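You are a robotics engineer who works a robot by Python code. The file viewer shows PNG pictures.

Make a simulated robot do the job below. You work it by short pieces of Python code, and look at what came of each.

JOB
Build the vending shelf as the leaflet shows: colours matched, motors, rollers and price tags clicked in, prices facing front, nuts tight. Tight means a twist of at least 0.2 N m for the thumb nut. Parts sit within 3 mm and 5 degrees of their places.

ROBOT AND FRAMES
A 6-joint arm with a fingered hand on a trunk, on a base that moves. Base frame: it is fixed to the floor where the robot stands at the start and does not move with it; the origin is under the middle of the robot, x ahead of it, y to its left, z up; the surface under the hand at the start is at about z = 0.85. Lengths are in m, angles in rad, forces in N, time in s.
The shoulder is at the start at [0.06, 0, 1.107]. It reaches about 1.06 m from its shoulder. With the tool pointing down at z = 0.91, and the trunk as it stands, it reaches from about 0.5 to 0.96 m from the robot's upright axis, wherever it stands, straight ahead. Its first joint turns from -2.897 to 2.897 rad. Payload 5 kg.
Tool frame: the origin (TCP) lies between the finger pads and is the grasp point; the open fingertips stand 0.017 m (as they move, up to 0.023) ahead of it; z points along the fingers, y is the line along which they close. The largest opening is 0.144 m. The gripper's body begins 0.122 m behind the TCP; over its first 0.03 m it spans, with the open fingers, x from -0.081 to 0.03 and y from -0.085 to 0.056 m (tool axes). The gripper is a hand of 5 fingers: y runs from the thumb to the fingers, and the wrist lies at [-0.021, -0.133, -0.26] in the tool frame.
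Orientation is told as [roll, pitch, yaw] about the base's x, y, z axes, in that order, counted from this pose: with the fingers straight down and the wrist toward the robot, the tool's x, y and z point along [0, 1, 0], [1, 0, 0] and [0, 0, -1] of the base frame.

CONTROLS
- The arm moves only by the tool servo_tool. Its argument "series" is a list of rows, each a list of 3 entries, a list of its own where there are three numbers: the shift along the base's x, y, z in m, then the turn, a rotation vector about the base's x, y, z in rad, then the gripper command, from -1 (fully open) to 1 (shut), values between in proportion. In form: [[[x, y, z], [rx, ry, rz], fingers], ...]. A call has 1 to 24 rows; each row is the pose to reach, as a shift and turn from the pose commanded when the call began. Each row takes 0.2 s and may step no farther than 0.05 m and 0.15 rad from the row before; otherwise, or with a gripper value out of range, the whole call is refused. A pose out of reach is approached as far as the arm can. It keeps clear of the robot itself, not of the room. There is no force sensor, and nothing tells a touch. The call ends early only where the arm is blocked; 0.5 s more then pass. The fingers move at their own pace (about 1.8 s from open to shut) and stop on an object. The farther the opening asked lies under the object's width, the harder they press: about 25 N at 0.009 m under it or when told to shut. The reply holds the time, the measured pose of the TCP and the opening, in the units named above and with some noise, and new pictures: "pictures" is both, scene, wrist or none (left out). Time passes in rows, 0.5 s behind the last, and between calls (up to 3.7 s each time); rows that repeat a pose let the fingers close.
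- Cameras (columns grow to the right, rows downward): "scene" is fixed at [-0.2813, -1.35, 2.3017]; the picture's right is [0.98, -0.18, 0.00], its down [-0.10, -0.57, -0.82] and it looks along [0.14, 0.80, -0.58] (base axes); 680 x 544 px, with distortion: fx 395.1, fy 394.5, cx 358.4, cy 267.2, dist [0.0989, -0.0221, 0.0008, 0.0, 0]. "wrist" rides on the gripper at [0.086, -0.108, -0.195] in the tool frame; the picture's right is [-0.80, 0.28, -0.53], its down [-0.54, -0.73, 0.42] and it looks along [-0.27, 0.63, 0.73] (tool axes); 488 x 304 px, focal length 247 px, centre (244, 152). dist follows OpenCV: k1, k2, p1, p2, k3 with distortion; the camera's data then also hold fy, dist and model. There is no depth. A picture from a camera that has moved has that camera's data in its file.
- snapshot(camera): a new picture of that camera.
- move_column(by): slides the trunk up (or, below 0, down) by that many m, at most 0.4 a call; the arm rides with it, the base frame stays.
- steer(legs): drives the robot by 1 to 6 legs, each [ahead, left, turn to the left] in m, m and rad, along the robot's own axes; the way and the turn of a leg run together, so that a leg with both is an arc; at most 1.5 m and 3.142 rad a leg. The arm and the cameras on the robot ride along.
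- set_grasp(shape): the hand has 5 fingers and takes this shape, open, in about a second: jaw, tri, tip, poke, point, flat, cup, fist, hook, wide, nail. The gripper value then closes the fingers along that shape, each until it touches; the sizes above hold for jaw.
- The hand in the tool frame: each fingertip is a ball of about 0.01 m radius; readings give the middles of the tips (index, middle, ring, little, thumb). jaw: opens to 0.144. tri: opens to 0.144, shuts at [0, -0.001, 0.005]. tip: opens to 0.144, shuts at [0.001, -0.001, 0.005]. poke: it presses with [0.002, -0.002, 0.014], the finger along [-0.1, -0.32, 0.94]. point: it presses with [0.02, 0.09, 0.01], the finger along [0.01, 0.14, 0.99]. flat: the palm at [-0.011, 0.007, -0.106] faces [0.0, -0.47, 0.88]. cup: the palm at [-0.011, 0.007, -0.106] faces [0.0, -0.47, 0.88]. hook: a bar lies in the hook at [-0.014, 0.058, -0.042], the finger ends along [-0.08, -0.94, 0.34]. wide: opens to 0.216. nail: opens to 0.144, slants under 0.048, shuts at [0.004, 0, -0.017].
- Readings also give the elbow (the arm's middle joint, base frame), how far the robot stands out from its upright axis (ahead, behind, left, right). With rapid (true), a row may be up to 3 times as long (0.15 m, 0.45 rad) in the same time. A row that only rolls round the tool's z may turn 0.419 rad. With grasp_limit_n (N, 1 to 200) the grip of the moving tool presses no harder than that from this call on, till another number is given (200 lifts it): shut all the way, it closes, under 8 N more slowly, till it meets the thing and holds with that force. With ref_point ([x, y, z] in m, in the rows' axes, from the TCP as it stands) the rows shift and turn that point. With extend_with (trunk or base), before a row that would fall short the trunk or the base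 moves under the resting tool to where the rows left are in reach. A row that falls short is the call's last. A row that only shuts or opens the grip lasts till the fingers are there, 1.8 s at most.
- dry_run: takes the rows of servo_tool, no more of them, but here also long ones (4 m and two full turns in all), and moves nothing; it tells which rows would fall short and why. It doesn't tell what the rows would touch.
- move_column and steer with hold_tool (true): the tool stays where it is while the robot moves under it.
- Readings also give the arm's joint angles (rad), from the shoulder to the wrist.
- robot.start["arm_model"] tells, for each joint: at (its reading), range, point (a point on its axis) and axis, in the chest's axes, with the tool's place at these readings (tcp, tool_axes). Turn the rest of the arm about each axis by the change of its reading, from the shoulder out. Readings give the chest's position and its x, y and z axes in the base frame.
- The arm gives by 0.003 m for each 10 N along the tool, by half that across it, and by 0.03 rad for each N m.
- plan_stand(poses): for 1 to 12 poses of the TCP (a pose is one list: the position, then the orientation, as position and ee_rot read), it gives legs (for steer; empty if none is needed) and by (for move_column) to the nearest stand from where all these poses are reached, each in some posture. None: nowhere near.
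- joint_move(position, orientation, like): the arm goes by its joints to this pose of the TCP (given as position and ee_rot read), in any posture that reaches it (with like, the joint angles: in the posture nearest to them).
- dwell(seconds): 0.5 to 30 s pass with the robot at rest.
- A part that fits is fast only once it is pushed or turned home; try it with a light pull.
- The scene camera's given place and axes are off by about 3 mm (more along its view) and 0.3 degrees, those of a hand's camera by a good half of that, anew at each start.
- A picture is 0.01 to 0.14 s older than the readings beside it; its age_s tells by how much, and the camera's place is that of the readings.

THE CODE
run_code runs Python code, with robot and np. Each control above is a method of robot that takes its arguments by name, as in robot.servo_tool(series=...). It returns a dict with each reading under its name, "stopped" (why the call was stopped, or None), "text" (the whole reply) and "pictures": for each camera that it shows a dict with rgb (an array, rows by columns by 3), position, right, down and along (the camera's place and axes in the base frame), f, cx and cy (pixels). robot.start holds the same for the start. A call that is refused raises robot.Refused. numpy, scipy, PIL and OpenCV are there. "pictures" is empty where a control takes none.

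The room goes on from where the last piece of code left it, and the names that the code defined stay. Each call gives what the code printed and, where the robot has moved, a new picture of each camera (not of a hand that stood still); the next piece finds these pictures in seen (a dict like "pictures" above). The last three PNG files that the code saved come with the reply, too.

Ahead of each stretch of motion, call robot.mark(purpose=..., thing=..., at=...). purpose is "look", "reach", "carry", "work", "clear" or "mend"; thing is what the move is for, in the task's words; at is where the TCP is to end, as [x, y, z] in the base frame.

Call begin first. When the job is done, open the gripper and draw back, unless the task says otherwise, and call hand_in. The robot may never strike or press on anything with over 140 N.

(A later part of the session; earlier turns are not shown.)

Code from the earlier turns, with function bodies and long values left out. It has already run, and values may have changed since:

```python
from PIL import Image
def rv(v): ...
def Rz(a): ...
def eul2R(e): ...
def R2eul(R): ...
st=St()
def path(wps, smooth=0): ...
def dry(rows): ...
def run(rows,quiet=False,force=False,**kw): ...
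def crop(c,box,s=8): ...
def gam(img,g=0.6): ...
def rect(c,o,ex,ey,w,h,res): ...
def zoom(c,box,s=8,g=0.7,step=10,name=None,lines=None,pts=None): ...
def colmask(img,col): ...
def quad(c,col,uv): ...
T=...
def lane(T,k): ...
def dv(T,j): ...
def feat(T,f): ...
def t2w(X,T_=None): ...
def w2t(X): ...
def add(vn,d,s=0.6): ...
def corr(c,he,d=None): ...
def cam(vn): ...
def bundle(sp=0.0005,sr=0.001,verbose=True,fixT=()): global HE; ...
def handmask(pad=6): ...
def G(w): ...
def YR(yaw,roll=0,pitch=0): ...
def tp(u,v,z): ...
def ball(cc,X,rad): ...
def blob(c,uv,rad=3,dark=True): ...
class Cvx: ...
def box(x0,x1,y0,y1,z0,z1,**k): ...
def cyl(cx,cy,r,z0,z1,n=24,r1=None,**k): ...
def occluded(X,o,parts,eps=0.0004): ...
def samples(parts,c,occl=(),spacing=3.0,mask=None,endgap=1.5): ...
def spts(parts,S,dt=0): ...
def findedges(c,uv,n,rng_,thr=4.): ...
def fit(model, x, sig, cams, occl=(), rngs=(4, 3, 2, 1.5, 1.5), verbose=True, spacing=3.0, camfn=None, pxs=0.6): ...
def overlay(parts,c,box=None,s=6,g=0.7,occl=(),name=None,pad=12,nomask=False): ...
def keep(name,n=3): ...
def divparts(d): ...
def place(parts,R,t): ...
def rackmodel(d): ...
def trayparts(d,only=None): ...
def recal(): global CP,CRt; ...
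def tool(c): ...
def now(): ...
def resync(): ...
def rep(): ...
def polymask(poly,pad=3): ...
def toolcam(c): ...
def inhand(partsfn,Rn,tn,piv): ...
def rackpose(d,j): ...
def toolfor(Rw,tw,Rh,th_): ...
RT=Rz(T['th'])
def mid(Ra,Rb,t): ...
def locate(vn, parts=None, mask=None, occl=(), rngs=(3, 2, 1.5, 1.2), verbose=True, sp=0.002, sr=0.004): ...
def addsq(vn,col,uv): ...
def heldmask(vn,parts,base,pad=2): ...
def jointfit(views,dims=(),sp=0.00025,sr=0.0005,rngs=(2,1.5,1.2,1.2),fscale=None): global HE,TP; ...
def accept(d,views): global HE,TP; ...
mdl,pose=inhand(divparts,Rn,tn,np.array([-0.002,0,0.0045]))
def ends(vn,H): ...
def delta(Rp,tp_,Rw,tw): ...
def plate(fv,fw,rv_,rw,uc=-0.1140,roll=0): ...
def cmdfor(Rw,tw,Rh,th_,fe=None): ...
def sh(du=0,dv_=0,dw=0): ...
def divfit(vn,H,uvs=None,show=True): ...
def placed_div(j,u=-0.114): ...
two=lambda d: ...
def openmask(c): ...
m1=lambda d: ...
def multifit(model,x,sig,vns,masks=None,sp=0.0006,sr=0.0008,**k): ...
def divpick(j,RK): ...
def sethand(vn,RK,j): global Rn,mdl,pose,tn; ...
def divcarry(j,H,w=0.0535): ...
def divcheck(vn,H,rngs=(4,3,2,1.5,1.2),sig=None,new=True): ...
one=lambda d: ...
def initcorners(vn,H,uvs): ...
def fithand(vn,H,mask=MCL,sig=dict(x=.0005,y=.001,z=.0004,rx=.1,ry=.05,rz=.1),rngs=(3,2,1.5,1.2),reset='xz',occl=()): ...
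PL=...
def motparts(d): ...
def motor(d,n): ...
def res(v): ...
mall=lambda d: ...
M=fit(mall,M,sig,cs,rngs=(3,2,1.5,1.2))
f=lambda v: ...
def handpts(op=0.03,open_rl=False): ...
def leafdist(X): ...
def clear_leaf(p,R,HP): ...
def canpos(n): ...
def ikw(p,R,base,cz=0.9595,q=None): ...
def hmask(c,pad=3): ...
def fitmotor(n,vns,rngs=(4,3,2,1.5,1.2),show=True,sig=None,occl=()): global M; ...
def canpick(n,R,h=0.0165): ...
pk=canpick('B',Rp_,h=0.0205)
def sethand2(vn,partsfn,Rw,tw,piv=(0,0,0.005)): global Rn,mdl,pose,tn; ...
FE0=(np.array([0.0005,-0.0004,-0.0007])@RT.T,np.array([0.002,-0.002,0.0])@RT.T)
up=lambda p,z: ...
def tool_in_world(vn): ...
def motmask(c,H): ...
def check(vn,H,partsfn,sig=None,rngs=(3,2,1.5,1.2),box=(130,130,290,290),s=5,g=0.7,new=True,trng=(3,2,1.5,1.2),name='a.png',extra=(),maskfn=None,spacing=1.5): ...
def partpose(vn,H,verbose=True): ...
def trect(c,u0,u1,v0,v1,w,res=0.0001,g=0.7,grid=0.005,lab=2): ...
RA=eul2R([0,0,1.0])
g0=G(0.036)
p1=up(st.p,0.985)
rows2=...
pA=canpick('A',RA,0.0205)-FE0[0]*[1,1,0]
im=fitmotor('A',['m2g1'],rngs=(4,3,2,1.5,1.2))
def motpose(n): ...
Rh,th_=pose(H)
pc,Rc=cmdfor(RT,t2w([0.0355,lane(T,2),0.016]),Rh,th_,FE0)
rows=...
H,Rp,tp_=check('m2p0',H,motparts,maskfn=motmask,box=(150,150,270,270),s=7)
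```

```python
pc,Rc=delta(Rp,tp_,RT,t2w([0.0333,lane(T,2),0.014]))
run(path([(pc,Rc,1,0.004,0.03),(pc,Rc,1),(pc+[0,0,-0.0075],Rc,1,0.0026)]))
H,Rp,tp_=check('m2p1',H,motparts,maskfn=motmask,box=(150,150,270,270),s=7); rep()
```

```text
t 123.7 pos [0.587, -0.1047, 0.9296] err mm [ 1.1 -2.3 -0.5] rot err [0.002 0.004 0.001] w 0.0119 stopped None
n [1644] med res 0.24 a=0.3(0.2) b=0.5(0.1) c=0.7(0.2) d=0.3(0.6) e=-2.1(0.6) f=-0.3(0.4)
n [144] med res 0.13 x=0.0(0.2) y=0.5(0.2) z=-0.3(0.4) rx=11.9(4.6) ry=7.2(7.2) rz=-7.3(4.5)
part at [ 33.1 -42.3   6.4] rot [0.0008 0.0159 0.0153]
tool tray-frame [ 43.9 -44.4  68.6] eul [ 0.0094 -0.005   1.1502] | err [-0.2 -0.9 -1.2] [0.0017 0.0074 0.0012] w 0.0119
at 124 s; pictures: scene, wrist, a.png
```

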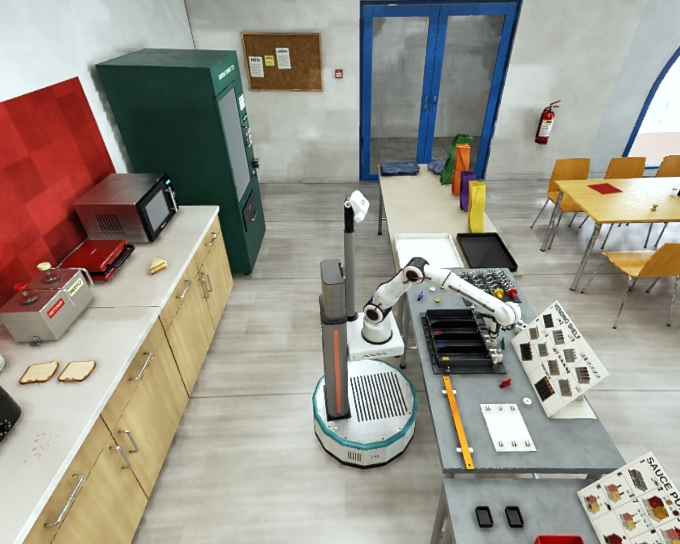

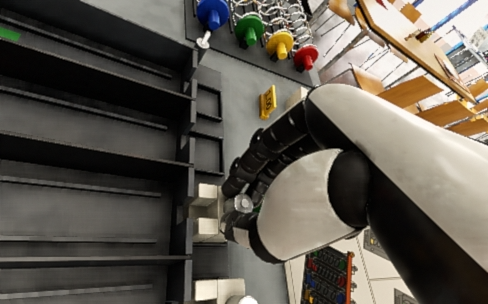

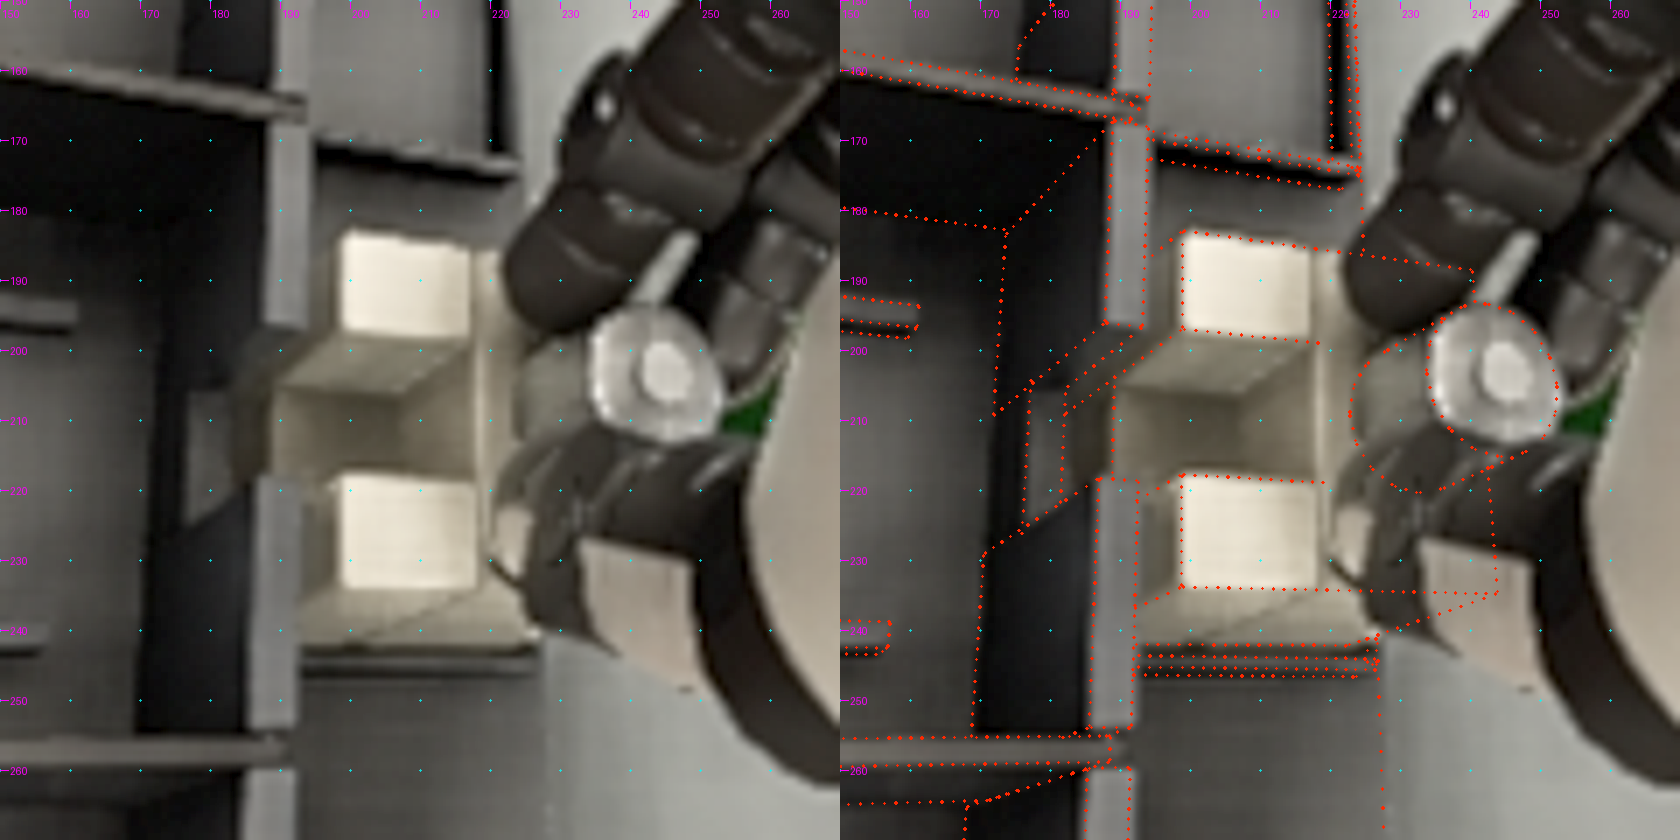

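```python
p0=st.p.copy()
robot.mark(purpose='work',thing='motor',at=list(map(float,p0+[0,0,-0.006])))
run(path([(p0+[0,0,-0.013],None,1,0.0033)]))
H,Rp,tp_=check('m2p2',H,motparts,maskfn=motmask,box=(150,150,270,270),s=7); rep()
```

```text
t 124.7 pos [0.5868, -0.1041, 0.9256] err mm [ 0.9 -1.7  8.5] rot err [0.005 0.002 0.001] w 0.0124 stopped None
n [1673] med res 0.23 a=0.2(0.2) b=0.9(0.1) c=0.5(0.1) d=0.3(0.6) e=-1.6(0.6) f=0.0(0.4)
n [139] med res 0.17 x=-0.2(0.2) y=0.5(0.2) z=-0.6(0.4) rx=17.1(4.7) ry=20.3(7.2) rz=-6.7(4.6)
part at [ 32.5 -42.8   2.2] rot [0.0032 0.0246 0.0128]
tool tray-frame [ 43.8 -45.4  64.3] eul [ 0.0047 -0.009   1.148 ] | err [-0.3 -1.9  7.5] [ 0.0035  0.0015 -0.0011] w 0.0124
at 125 s; pictures: scene, wrist, a.png
```

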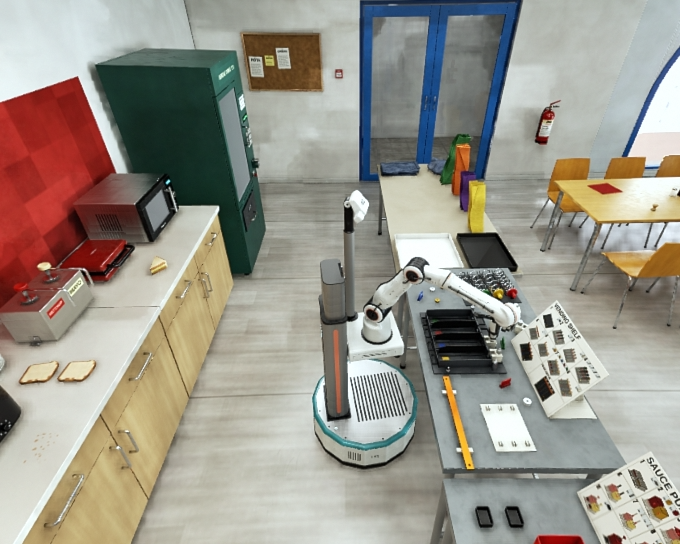

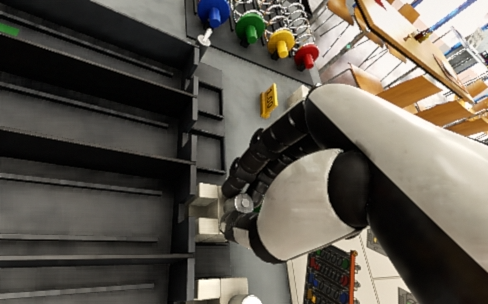

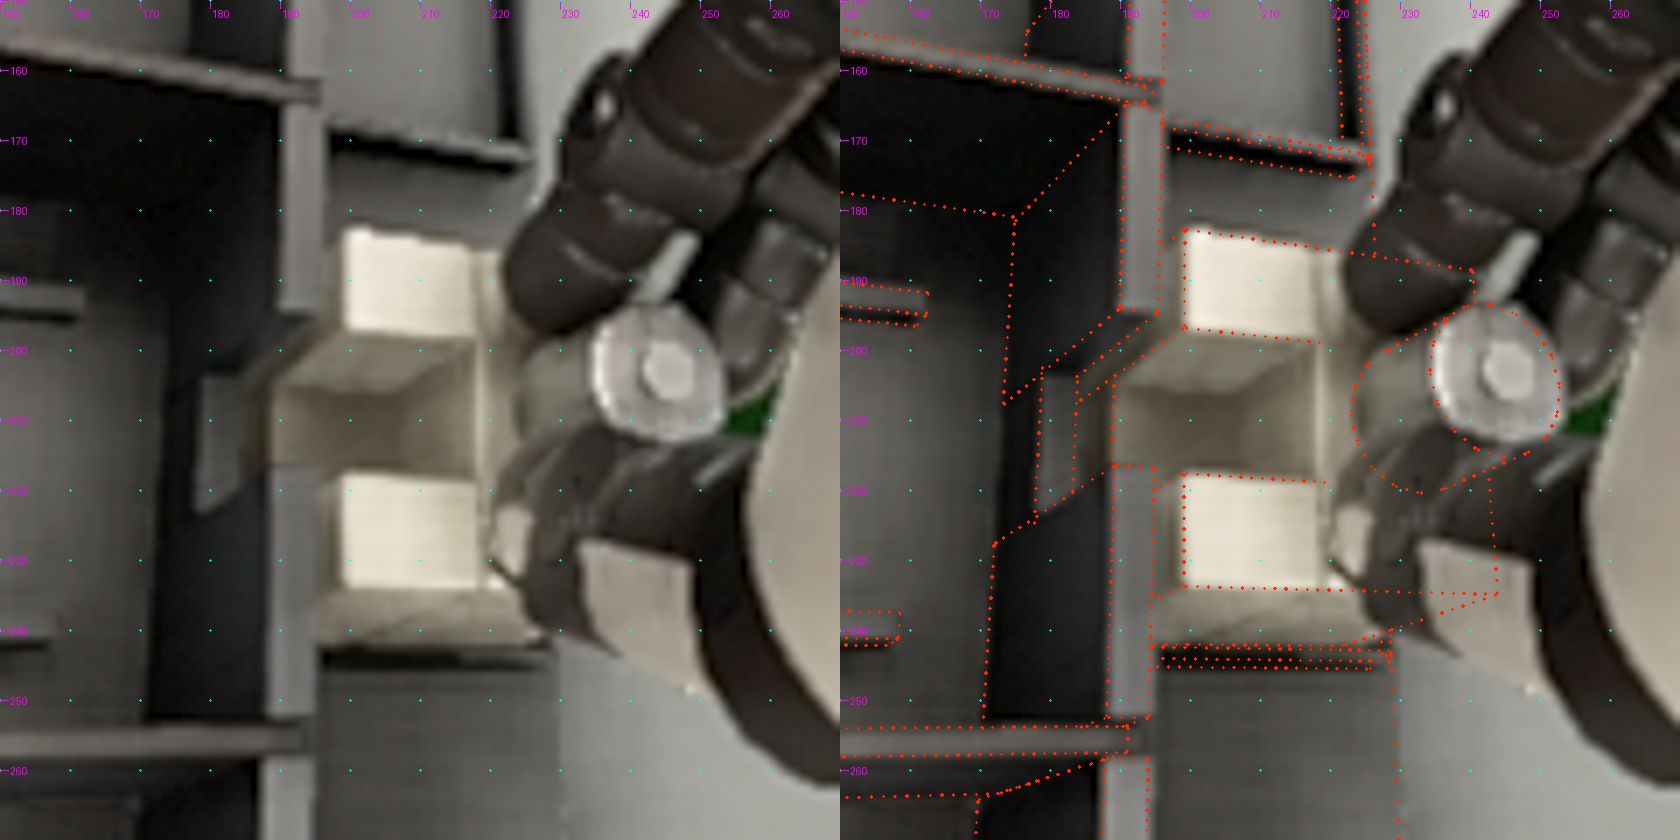

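```python
def pulltest(vn,mm=3.0,**kw):
    global H,Rp,tp_
    p,R=now(); zs=p[2]+0.0008
    run(path([(up(st.p,zs+mm*0.001),None,1,0.005)]))
    H,Rp,tp_=check(vn,H,**kw); rep(); return zs
zs=pulltest('m2p3',partsfn=motparts,maskfn=motmask,box=(150,150,270,270),s=7)
# next: motor D
for yaw in [0.0,0.3,0.6,0.9]:
    RD=eul2R([0,0,yaw]); pD=canpick('D',RD,0.0205)
    print(yaw,pD.round(3),'place yaw',yaw+T['th']-M['Da'])
```

```text
t 125.5 pos [0.5856, -0.1046, 0.926] err mm [-0.3 -2.2 -2.4] rot err [ 0.002  0.004 -0.001] w 0.0117 stopped None
n [1660] med res 0.24 a=-0.7(0.2) b=-0.1(0.1) c=0.8(0.1) d=1.1(0.6) e=-1.9(0.6) f=1.0(0.4)
n [139] med res 0.17 x=0.1(0.2) y=0.2(0.2) z=-0.5(0.4) rx=13.1(4.6) ry=14.8(7.1) rz=-9.8(4.6)
part at [ 32.2 -42.9   3.2] rot [0.0023 0.0218 0.0155]
tool tray-frame [ 44.5 -44.5  65.2] eul [ 0.0071 -0.0045  1.1467] | err [ 0.4 -1.  -2.9] [ 0.0003  0.0055 -0.0024] w 0.0117
0.0 [0.812 0.108 0.914] place yaw -1.34747845610352
0.3 [0.812 0.107 0.914] place yaw -1.0474784561035202
0.6 [0.812 0.106 0.914] place yaw -0.7474784561035202
0.9 [0.812 0.106 0.914] place yaw -0.4474784561035201
at 126 s; pictures: scene, wrist, a.png
```

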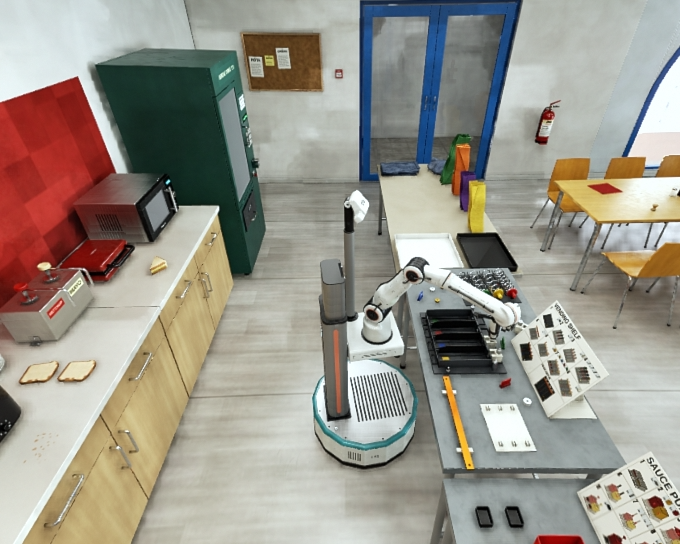

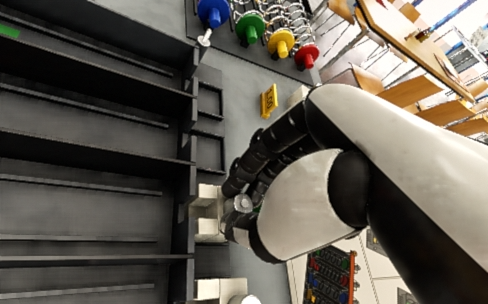

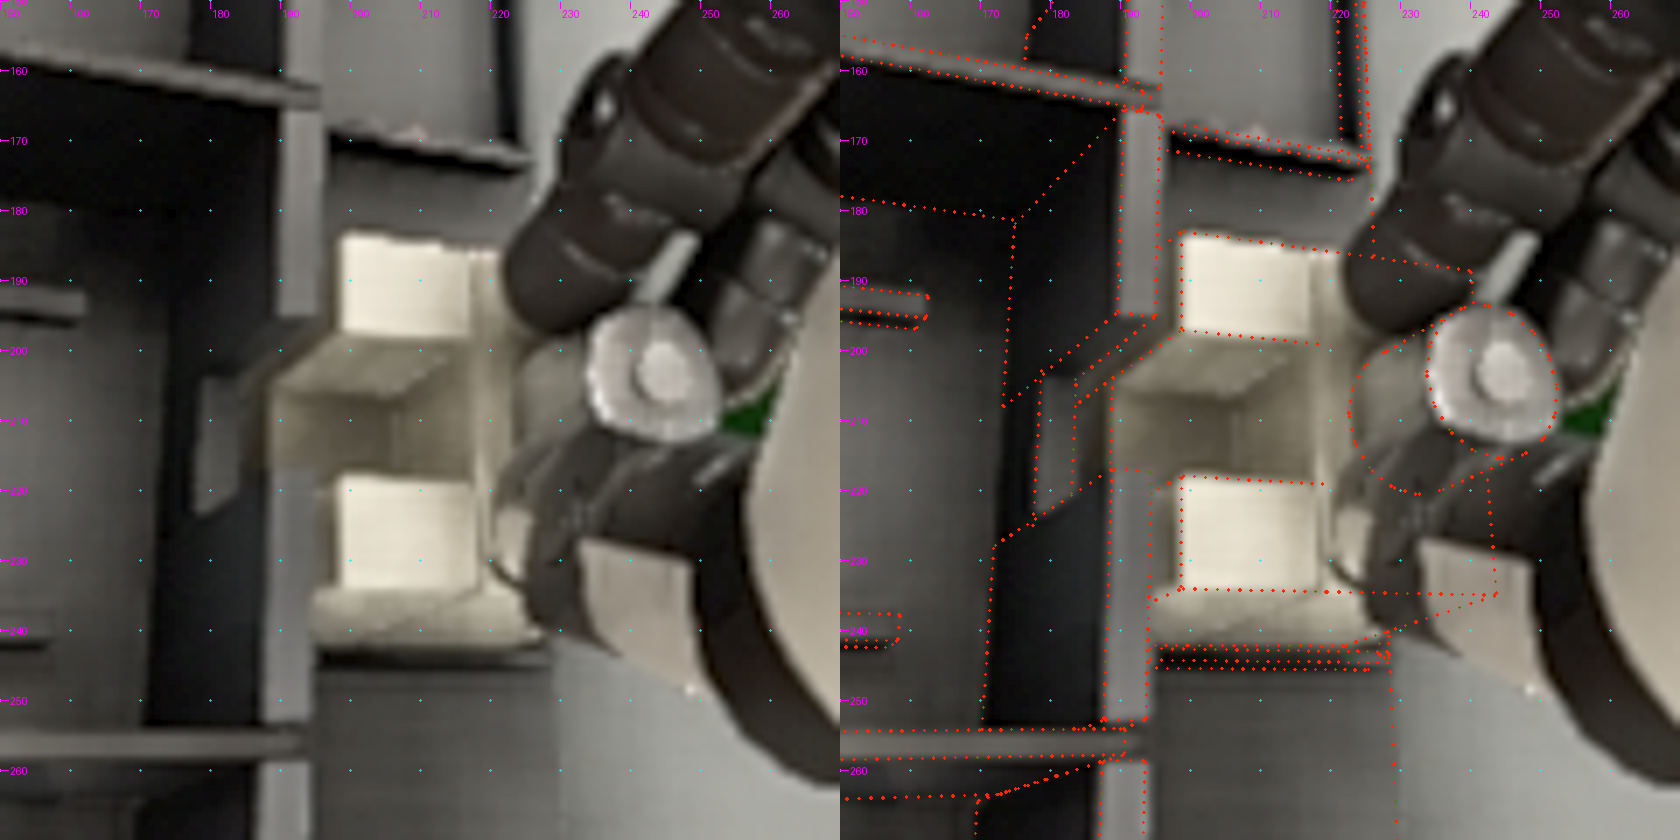

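```python
PL+=place(motparts(M),RT,t2w([0.033,lane(T,3),0.001]))+place(motparts(M),RT,t2w([0.033,lane(T,2),0.001]))
HP=handpts(0.036)
RD=eul2R([0,0,0.85]); pD=canpick('D',RD,0.0205)
print(clear_leaf(pD,RD,HP),clear_leaf(up(pD,0.96),RD,HP))
def release(zs,g0,thing,top):
    robot.mark(purpose='clear',thing=thing,at=list(map(float,up(st.p,top))))
    q=up(st.p,zs); run([(q,st.R,st.g),(q,st.R,g0)])
pl=up(st.p,0.975)
rows2=path([(pl,None,g0,0.025),(up(pD,0.975)*0.8+pl*0.2,RD,g0,0.045),(up(pD,0.96),RD,g0,0.03)],smooth=1)
rows2=[(a,b,g0) for a,b,c in rows2]
print(min(clear_leaf(a,b,HP) for a,b,c in rows2), dry(rows2))
release(zs,g0,'motor',0.975)
robot.mark(purpose='reach',thing='motor',at=list(map(float,pD)))
run(rows2)
keep('m3g0')
im=fitmotor('D',['m3g0'],rngs=(6,4,3,2,1.5,1.2)); Image.fromarray(np.array(im)).save('a.png'); print({k:round(M['D'+k],4) for k in 'xya'})
```

```text
0.09916777721780555 0.11527589527577285
0.05722758474710541 True
t 127.3 pos [0.5875, -0.1055, 0.9263] err mm [ 1.6 -3.1  0.9] rot err [ 0.003  0.    -0.001] w 0.0362 stopped None
t 130.1 pos [0.8129, 0.1027, 0.9607] err mm [ 0.8 -3.2  0.7] rot err [-0.002  0.002  0.001] w 0.0362 stopped None
n [145] med res 0.23 Dx=810.8(0.1) Dy=94.7(0.1) Da=1204.6(5.0)
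{'x': np.float64(0.8108), 'y': np.float64(0.0947), 'a': np.float64(1.2046)}
at 130 s; pictures: scene, wrist, a.png
```

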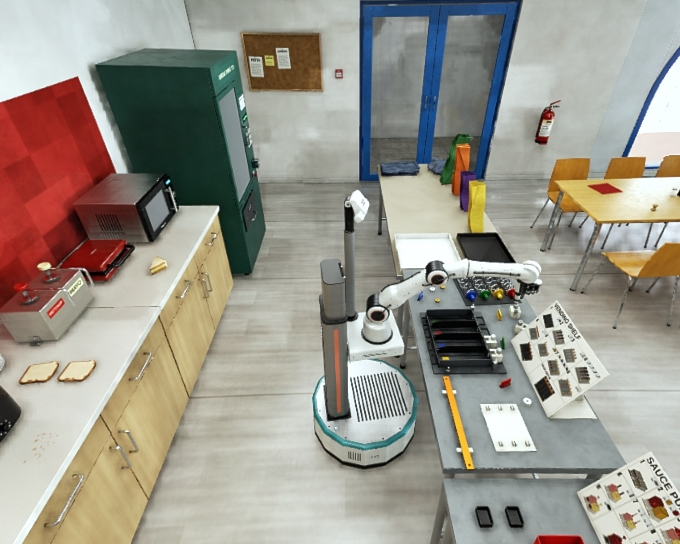

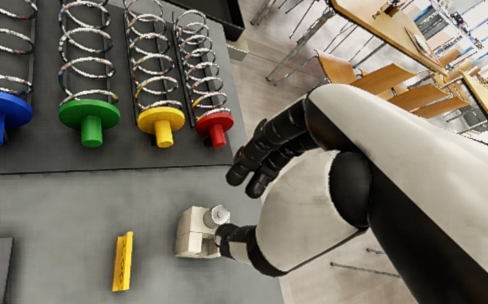

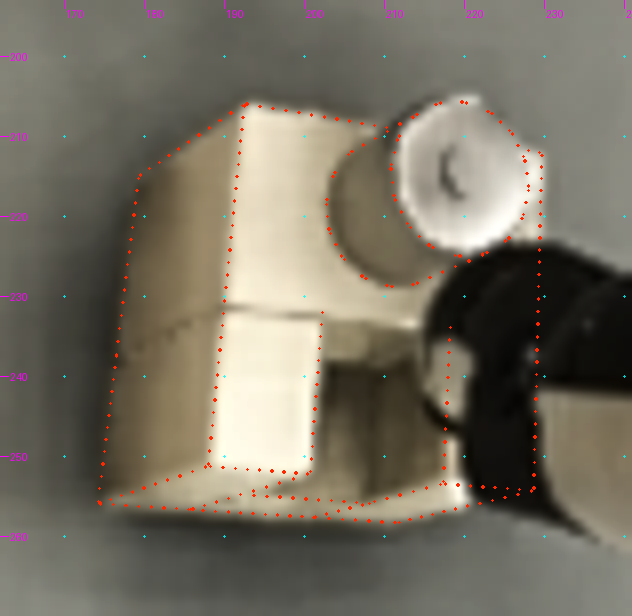

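```python
p,R=rep()
def pickmotor(n,Rr,vn):
    global H,pk
    pk=canpick(n,Rr,0.0205)-np.array([0.0004,-0.0012,0])
    robot.mark(purpose='reach',thing='motor',at=list(map(float,pk)))
    rows=path([(pk+[0,0,0.02],Rr,g0,0.02),(pk,Rr,g0,0.01)])
    run(rows+[(pk,Rr,1),(pk,Rr,1)],grasp_limit_n=12)
    keep(vn)
    im=fitmotor(n,[vn],rngs=(4,3,2,1.5,1.2)); Image.fromarray(np.array(im)).save('a.png'); print({k:round(M[n+k],4) for k in 'xya'}); print(st.r['fingertips']); rep()
    H=sethand2(vn,motparts,*motpose(n)); H.update({k:M[k] for k in ['mL','mW','mH','mf','mn','mnb','cx','cr','ch']}); print(pose(H)[1])
pickmotor('D',RD,'m3g1')
```

```text
tool tray-frame [239.9 193.5 100. ] eul [0.     0.0051 0.9954] | err [ 1.7 -1.6  0.3] [-0.0042  0.0028  0.0015] w 0.0362
t 133.0 pos [0.8133, 0.1054, 0.9132] err mm [ 0.7 -0.8 -0.8] rot err [-0.002  0.002  0.001] w 0.0125 stopped None
n [131] med res 0.25 Dx=809.8(0.1) Dy=94.9(0.1) Da=1206.9(4.5)
{'x': np.float64(0.8098), 'y': np.float64(0.0949), 'a': np.float64(1.2069)}
[[0.0134, 0.0144, 0.0047], [-0.012, 0.0173, 0.0054], [-0.0354, -0.0102, -0.0828], [-0.0515, -0.0125, -0.0908], [-0.0008, -0.018, 0.0039]]
tool tray-frame [238.5 193.9  52.8] eul [0.001  0.0042 0.9969] | err [-0.1 -1.6 -0.8] [-0.003   0.0031  0.003 ] w 0.0125
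[-0.0045 -0.0087  0.0639]
at 133 s; pictures: scene, wrist, a.png
```

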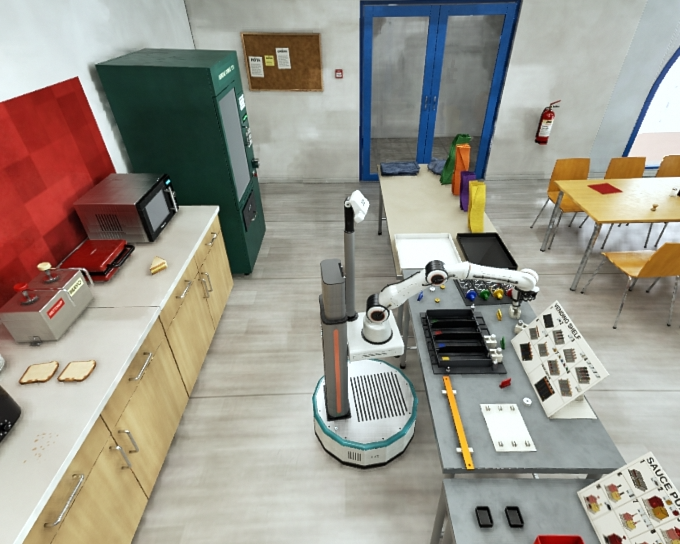

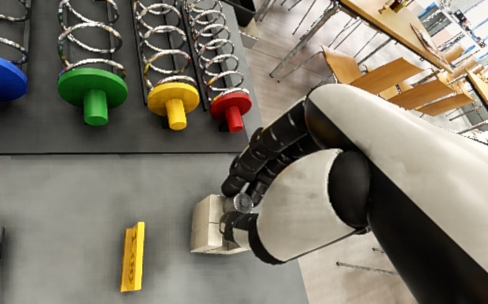

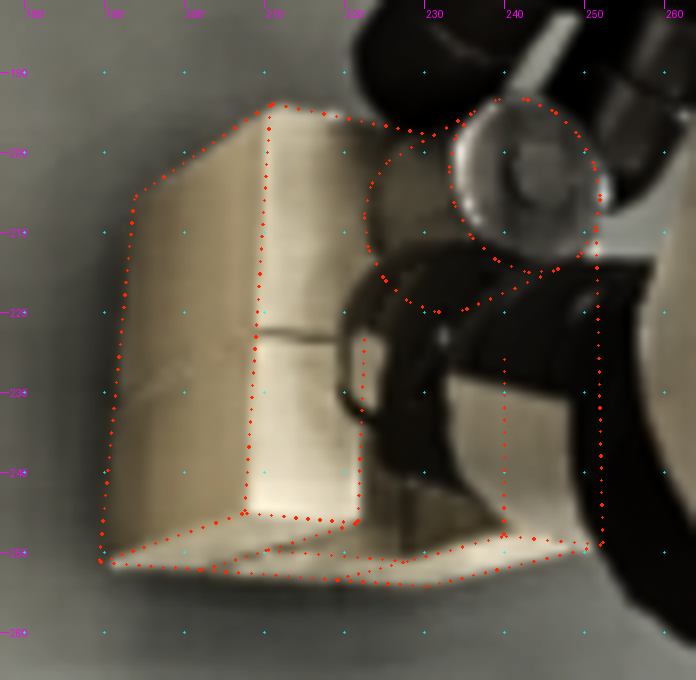

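```python
Rh,th_=pose(H)
pc,Rc=cmdfor(RT,t2w([0.0345,lane(T,1),0.0155]),Rh,th_,FE0); print((w2t(pc)*1000).round(1),R2eul(RT.T@Rc))
robot.mark(purpose='carry',thing='motor',at=list(map(float,pc+[0,0,-0.015])))
a=up(st.p,0.975)+[-0.012,0,0]
rows=path([(st.p+[0,0,0.015],None,1,0.015),(a,mid(st.R,Rc,0.12),1,0.03),(up(pc+sh(12),0.985),Rc,1,0.04,0.14),(pc+sh(3,0,16),Rc,1,0.02),(pc,Rc,1,0.01)],smooth=1)
print(min(clear_leaf(a,b,HP) for a,b,c in rows))
run(rows+[rows[-1]])
H,Rp,tp_=check('m3p0',H,motparts,maskfn=motmask,box=(160,160,280,280),s=7); rep()
```

```text
[44.  44.  80.1] [-0.0016  0.0054 -0.3539]
0.07600498121104969
t 136.7 pos [0.599, -0.017, 0.9419] err mm [ 0.7 -1.2  1.5] rot err [-0.004 -0.004 -0.   ] w 0.0114 stopped None
n [896] med res 0.33 a=-1.1(0.2) b=-0.8(0.2) c=0.3(0.2) d=0.7(0.7) e=-0.9(0.8) f=-0.0(0.4)
n [178] med res 0.26 x=-0.4(0.2) y=-0.1(0.2) z=0.0(0.4) rx=13.8(4.5) ry=10.8(3.9) rz=0.5(4.0)
part at [32.4 43.1 17. ] rot [ 0.0102  0.0077 -0.0012]
tool tray-frame [43.9 44.7 80.6] eul [-0.0039  0.0015 -0.3545] | err [-0.1  0.7  0.5] [-0.0035 -0.0028 -0.0007] w 0.0114
at 137 s; pictures: scene, wrist, a.png
```

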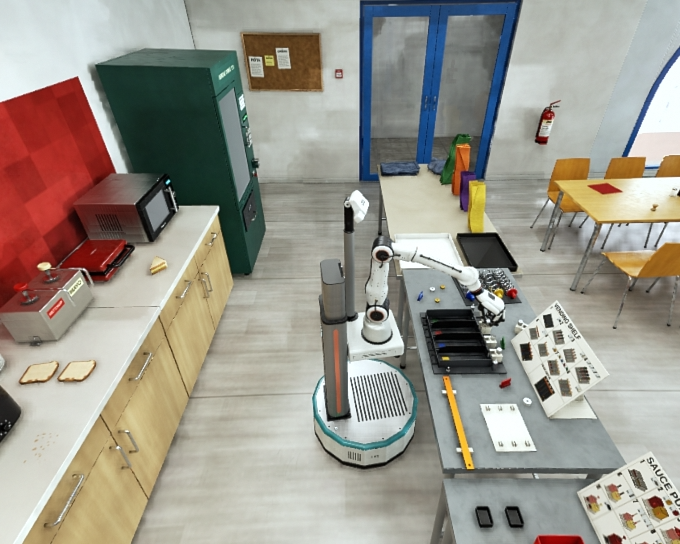

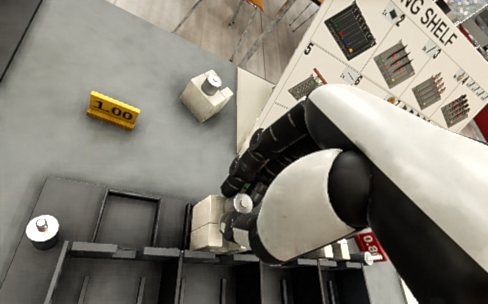

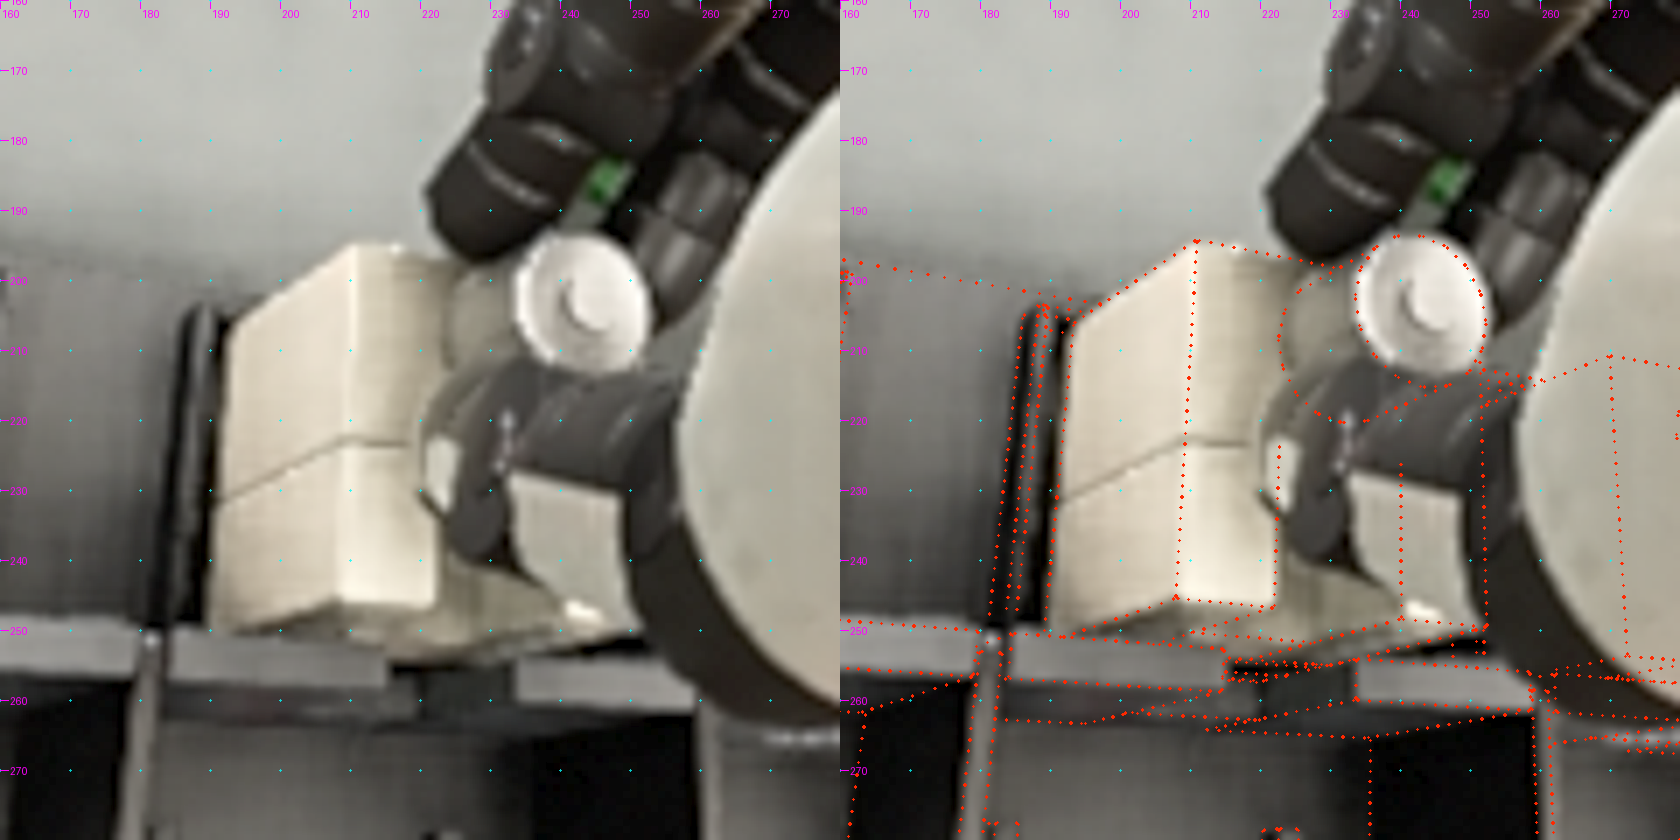

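```python
pc,Rc=delta(Rp,tp_,RT,t2w([0.0333,lane(T,1)+0.0006,0.014]))
run(path([(pc,Rc,1,0.004,0.03),(pc+[0,0,-0.0075],Rc,1,0.0026)]))
H,Rp,tp_=check('m3p1',H,motparts,maskfn=motmask,box=(160,160,280,280),s=7); rep()
```

```text
t 137.9 pos [0.6011, -0.0161, 0.9313] err mm [ 2.3 -0.9  1.4] rot err [-0.003 -0.005 -0.001] w 0.0112 stopped None
n [821] med res 0.40 a=-0.4(0.2) b=0.1(0.2) c=-0.4(0.2) d=1.4(0.7) e=-1.2(0.8) f=1.2(0.4)
n [165] med res 0.27 x=-0.5(0.2) y=-0.1(0.2) z=-0.0(0.4) rx=-3.7(5.2) ry=-9.0(3.9) rz=4.5(4.2)
part at [34.4 42.4  6.1] rot [-0.0228 -0.0103 -0.0045]
tool tray-frame [44.  44.8 70.5] eul [-0.0097 -0.0093 -0.355 ] | err [-0.3  0.2  0.9] [-0.0025 -0.0033 -0.0024] w 0.0112
at 138 s; pictures: scene, wrist, a.png
```

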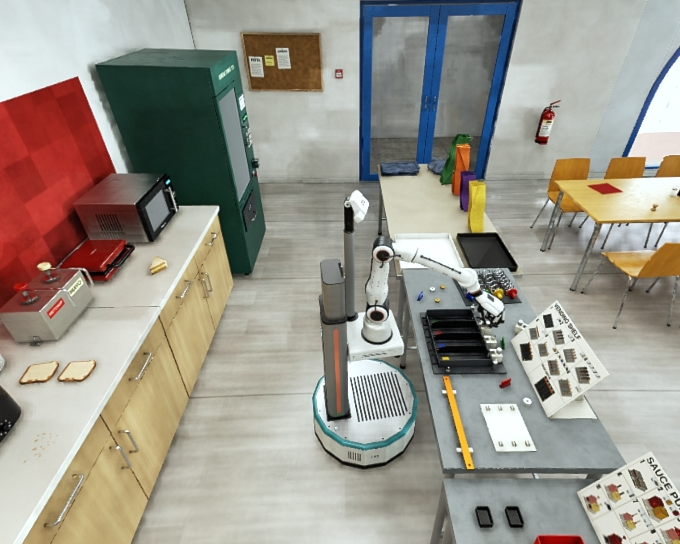

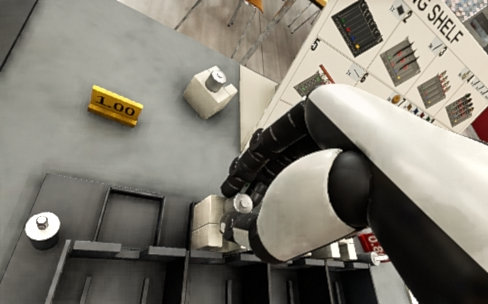

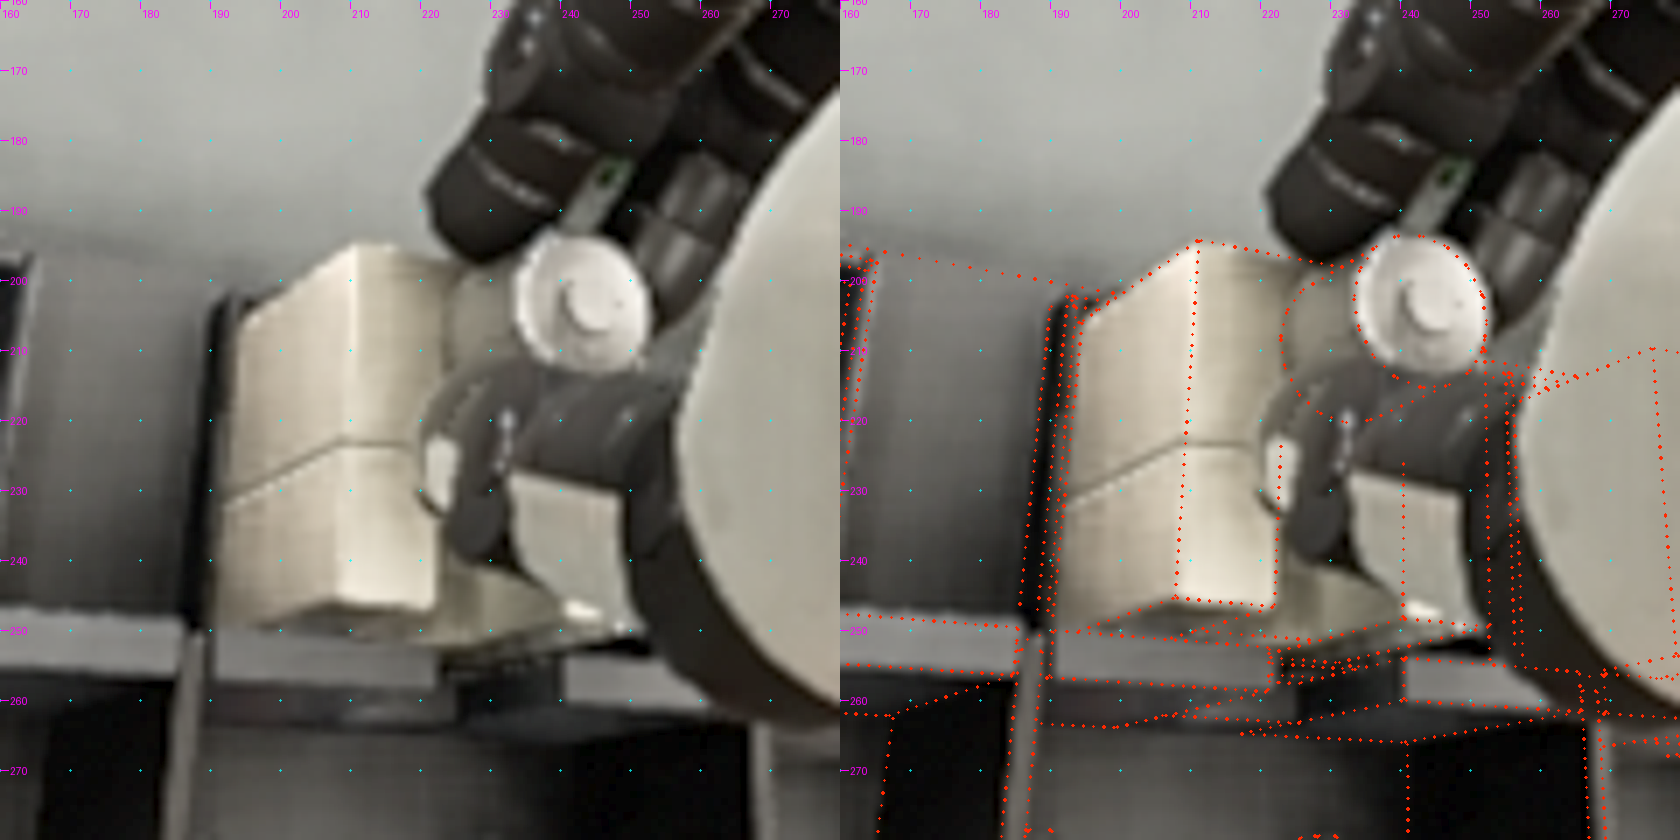

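```python
p0=st.p.copy()
robot.mark(purpose='work',thing='motor',at=list(map(float,p0+[0,0,-0.005])))
run(path([(p0+sh(-0.5,0,-13),None,1,0.0033)]))
H,Rp,tp_=check('m3p2',H,motparts,maskfn=motmask,box=(160,160,280,280),s=7); rep()
if w2t(tp_)[2]<0.0035:
    zs=pulltest('m3p3',partsfn=motparts,maskfn=motmask,box=(160,160,280,280),s=7,name='b.png')
```

```text
t 138.9 pos [0.6004, -0.0169, 0.9259] err mm [ 2.1 -1.7  9. ] rot err [-0.001 -0.008 -0.   ] w 0.0109 stopped None
n [854] med res 0.35 a=-1.0(0.2) b=0.8(0.2) c=-1.0(0.2) d=-0.4(0.6) e=-0.3(0.8) f=0.8(0.4)
n [136] med res 0.22 x=-0.3(0.2) y=0.3(0.2) z=-0.2(0.4) rx=5.5(6.7) ry=-7.0(7.0) rz=0.4(4.7)
part at [34.5 41.6  0.7] rot [-0.0184 -0.0042 -0.0012]
tool tray-frame [45.  43.5 65.4] eul [-0.0076 -0.0111 -0.3554] | err [ 1.2 -1.1  8.7] [-0.0012 -0.0057 -0.0028] w 0.0109
t 140.0 pos [0.6001, -0.0165, 0.9267] err mm [ 1.8 -1.3 -2.8] rot err [-0.003 -0.    -0.003] w 0.0108 stopped None
n [862] med res 0.40 a=0.3(0.2) b=-1.1(0.2) c=-0.0(0.2) d=1.0(0.7) e=-1.0(0.8) f=1.4(0.4)
n [165] med res 0.24 x=-0.1(0.2) y=0.4(0.2) z=-0.3(0.4) rx=-16.6(5.2) ry=-14.1(3.9) rz=6.3(4.3)
part at [34.9 41.   2. ] rot [-0.0334 -0.0171 -0.0074]
tool tray-frame [42.8 45.  65.7] eul [-0.0117 -0.0064 -0.3563] | err [-1.1  0.3 -3.5] [-0.0034  0.0001 -0.0037] w 0.0108
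at 140 s; pictures: scene, wrist, a.png, b.png
```

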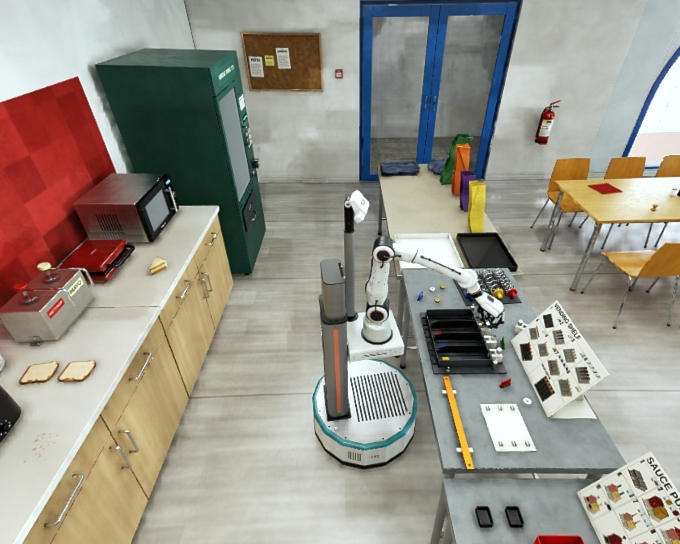

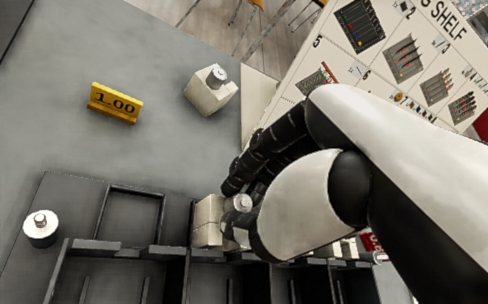

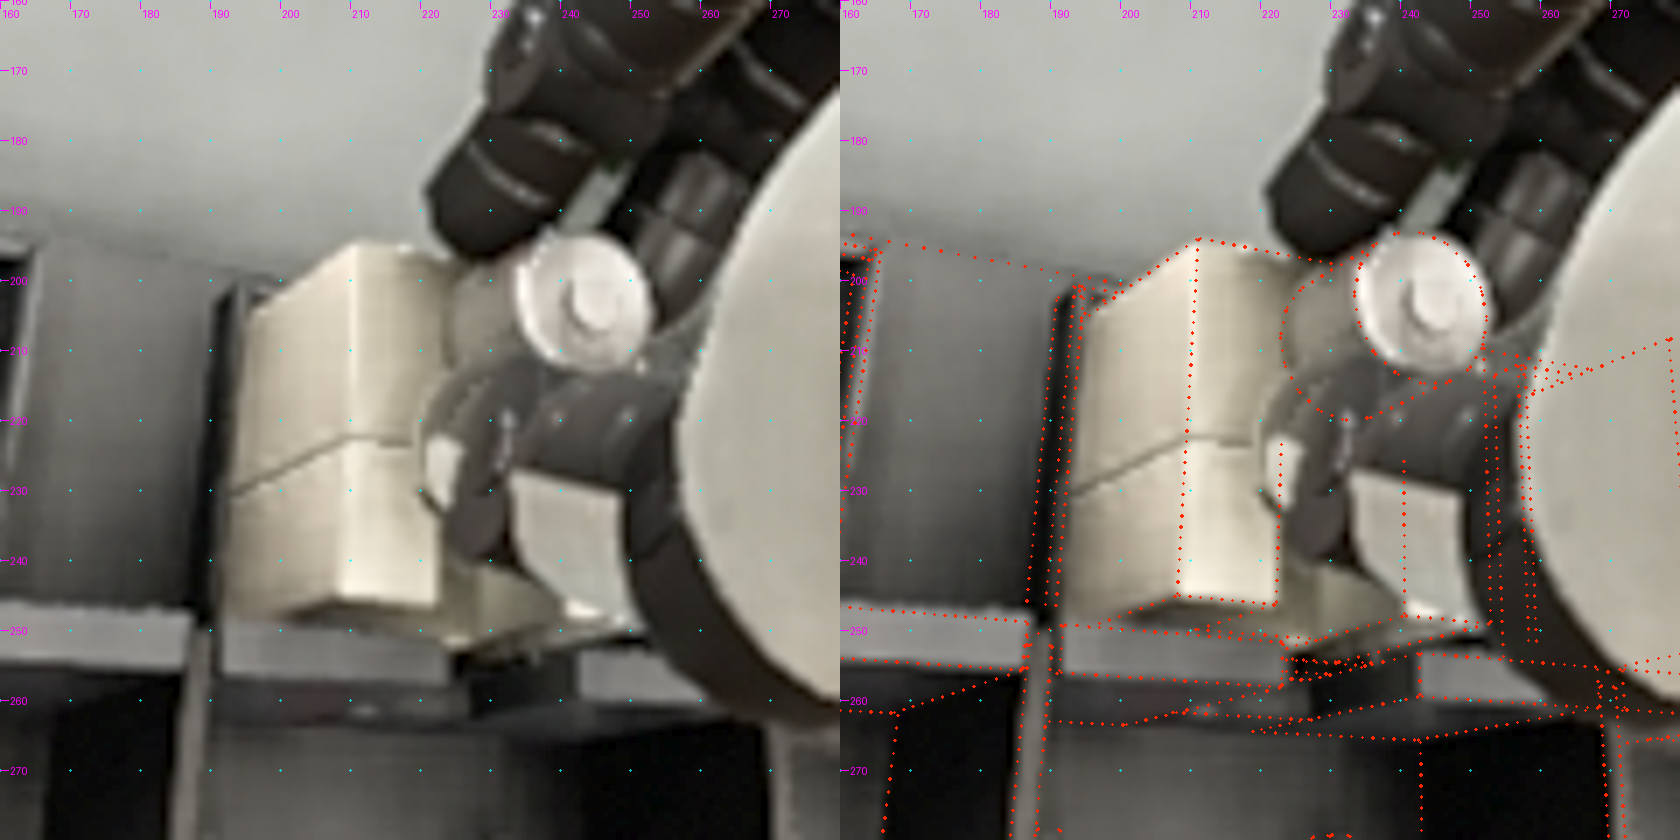

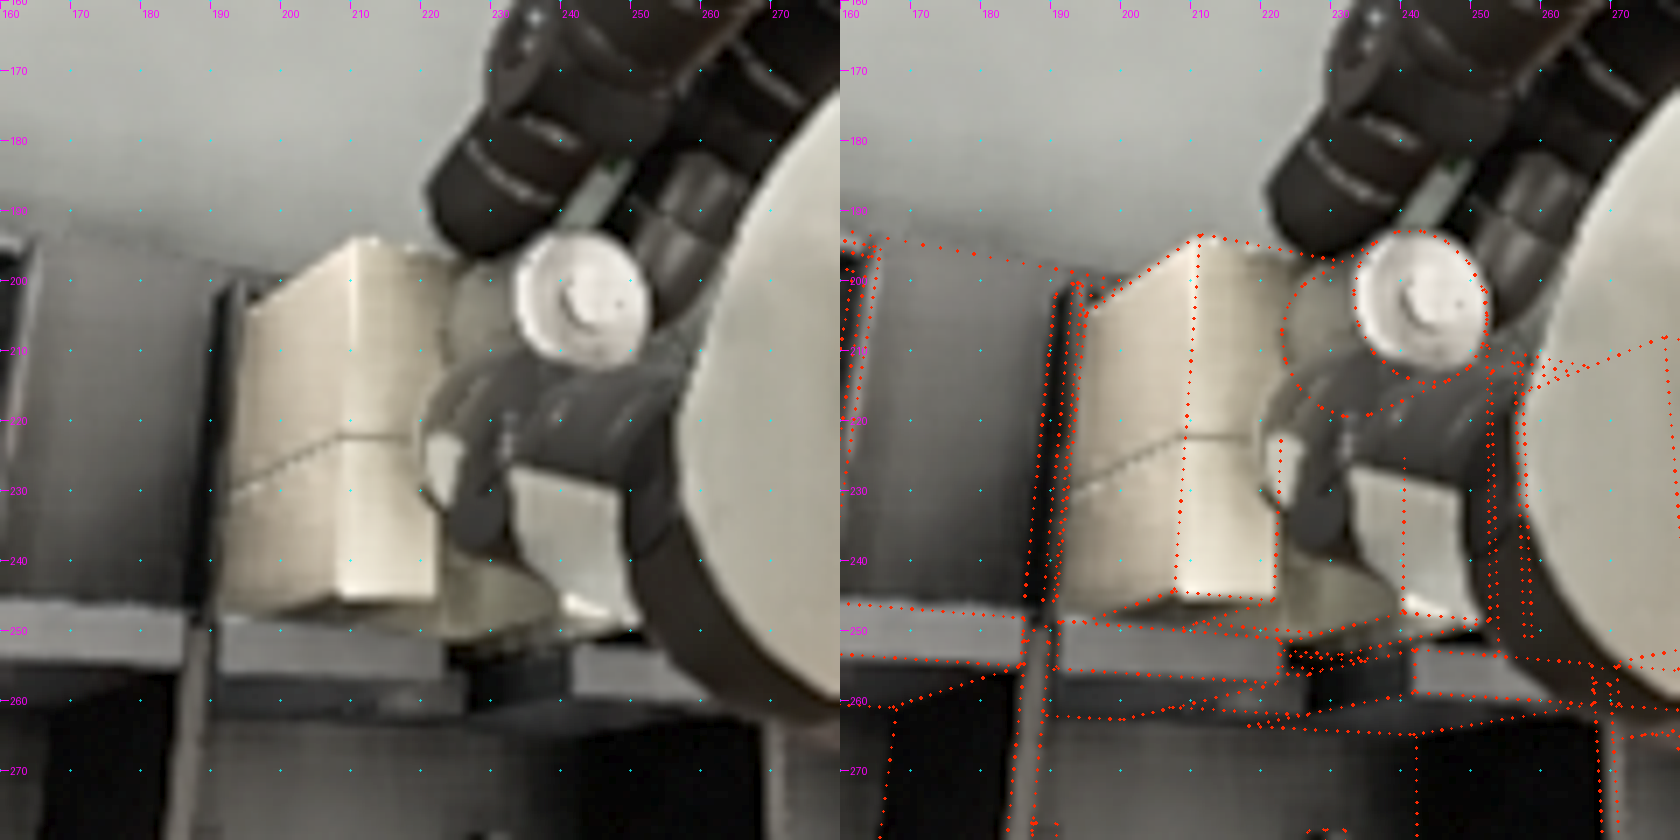

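```python
im=fitmotor('C',['m3p0','m3p1','m3p3'],rngs=(6,4,3,2,1.5,1.2)); Image.fromarray(np.array(im)).save('a.png'); print({k:round(M['C'+k],4) for k in 'xya'})
for yaw in [0.2,0.5,0.7,0.9,1.2,1.5]:
  for lean in [0,0.12]:
    RC=rv(np.array([-lean,0,0]))@eul2R([0,0,yaw]); pC=canpick('C',RC,0.0205)
    print(yaw,lean,pC.round(3),'clear',round(clear_leaf(pC,RC,HP),3),round(clear_leaf(up(pC,0.96),RC,HP),3),'place yaw',round(yaw+T['th']-M['Ca'],2))
```

```text
n [135, 134, 138] med res 0.15 Cx=780.7(0.1) Cy=-25.7(0.1) Ca=2314.4(4.0)
{'x': np.float64(0.7807), 'y': np.float64(-0.0257), 'a': np.float64(2.3144)}
0.2 0 [ 0.77  -0.016  0.914] clear 0.002 0.01 place yaw -2.26
0.2 0.12 [ 0.77  -0.016  0.914] clear 0.017 0.023 place yaw -2.26
0.5 0 [ 0.77  -0.017  0.914] clear 0.009 0.019 place yaw -1.96
0.5 0.12 [ 0.77  -0.016  0.914] clear 0.026 0.034 place yaw -1.96
0.7 0 [ 0.77  -0.017  0.914] clear 0.012 0.025 place yaw -1.76
0.7 0.12 [ 0.77  -0.017  0.914] clear 0.029 0.04 place yaw -1.76
0.9 0 [ 0.771 -0.018  0.914] clear 0.014 0.029 place yaw -1.56
0.9 0.12 [ 0.771 -0.017  0.914] clear 0.025 0.037 place yaw -1.56
1.2 0 [ 0.771 -0.018  0.914] clear 0.006 0.023 place yaw -1.26
1.2 0.12 [ 0.771 -0.018  0.914] clear 0.013 0.028 place yaw -1.26
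1.5 0 [ 0.771 -0.019  0.914] clear -0.008 0.011 place yaw -0.96
1.5 0.12 [ 0.771 -0.018  0.914] clear 0.002 0.018 place yaw -0.96
at 140 s; pictures: a.png
```

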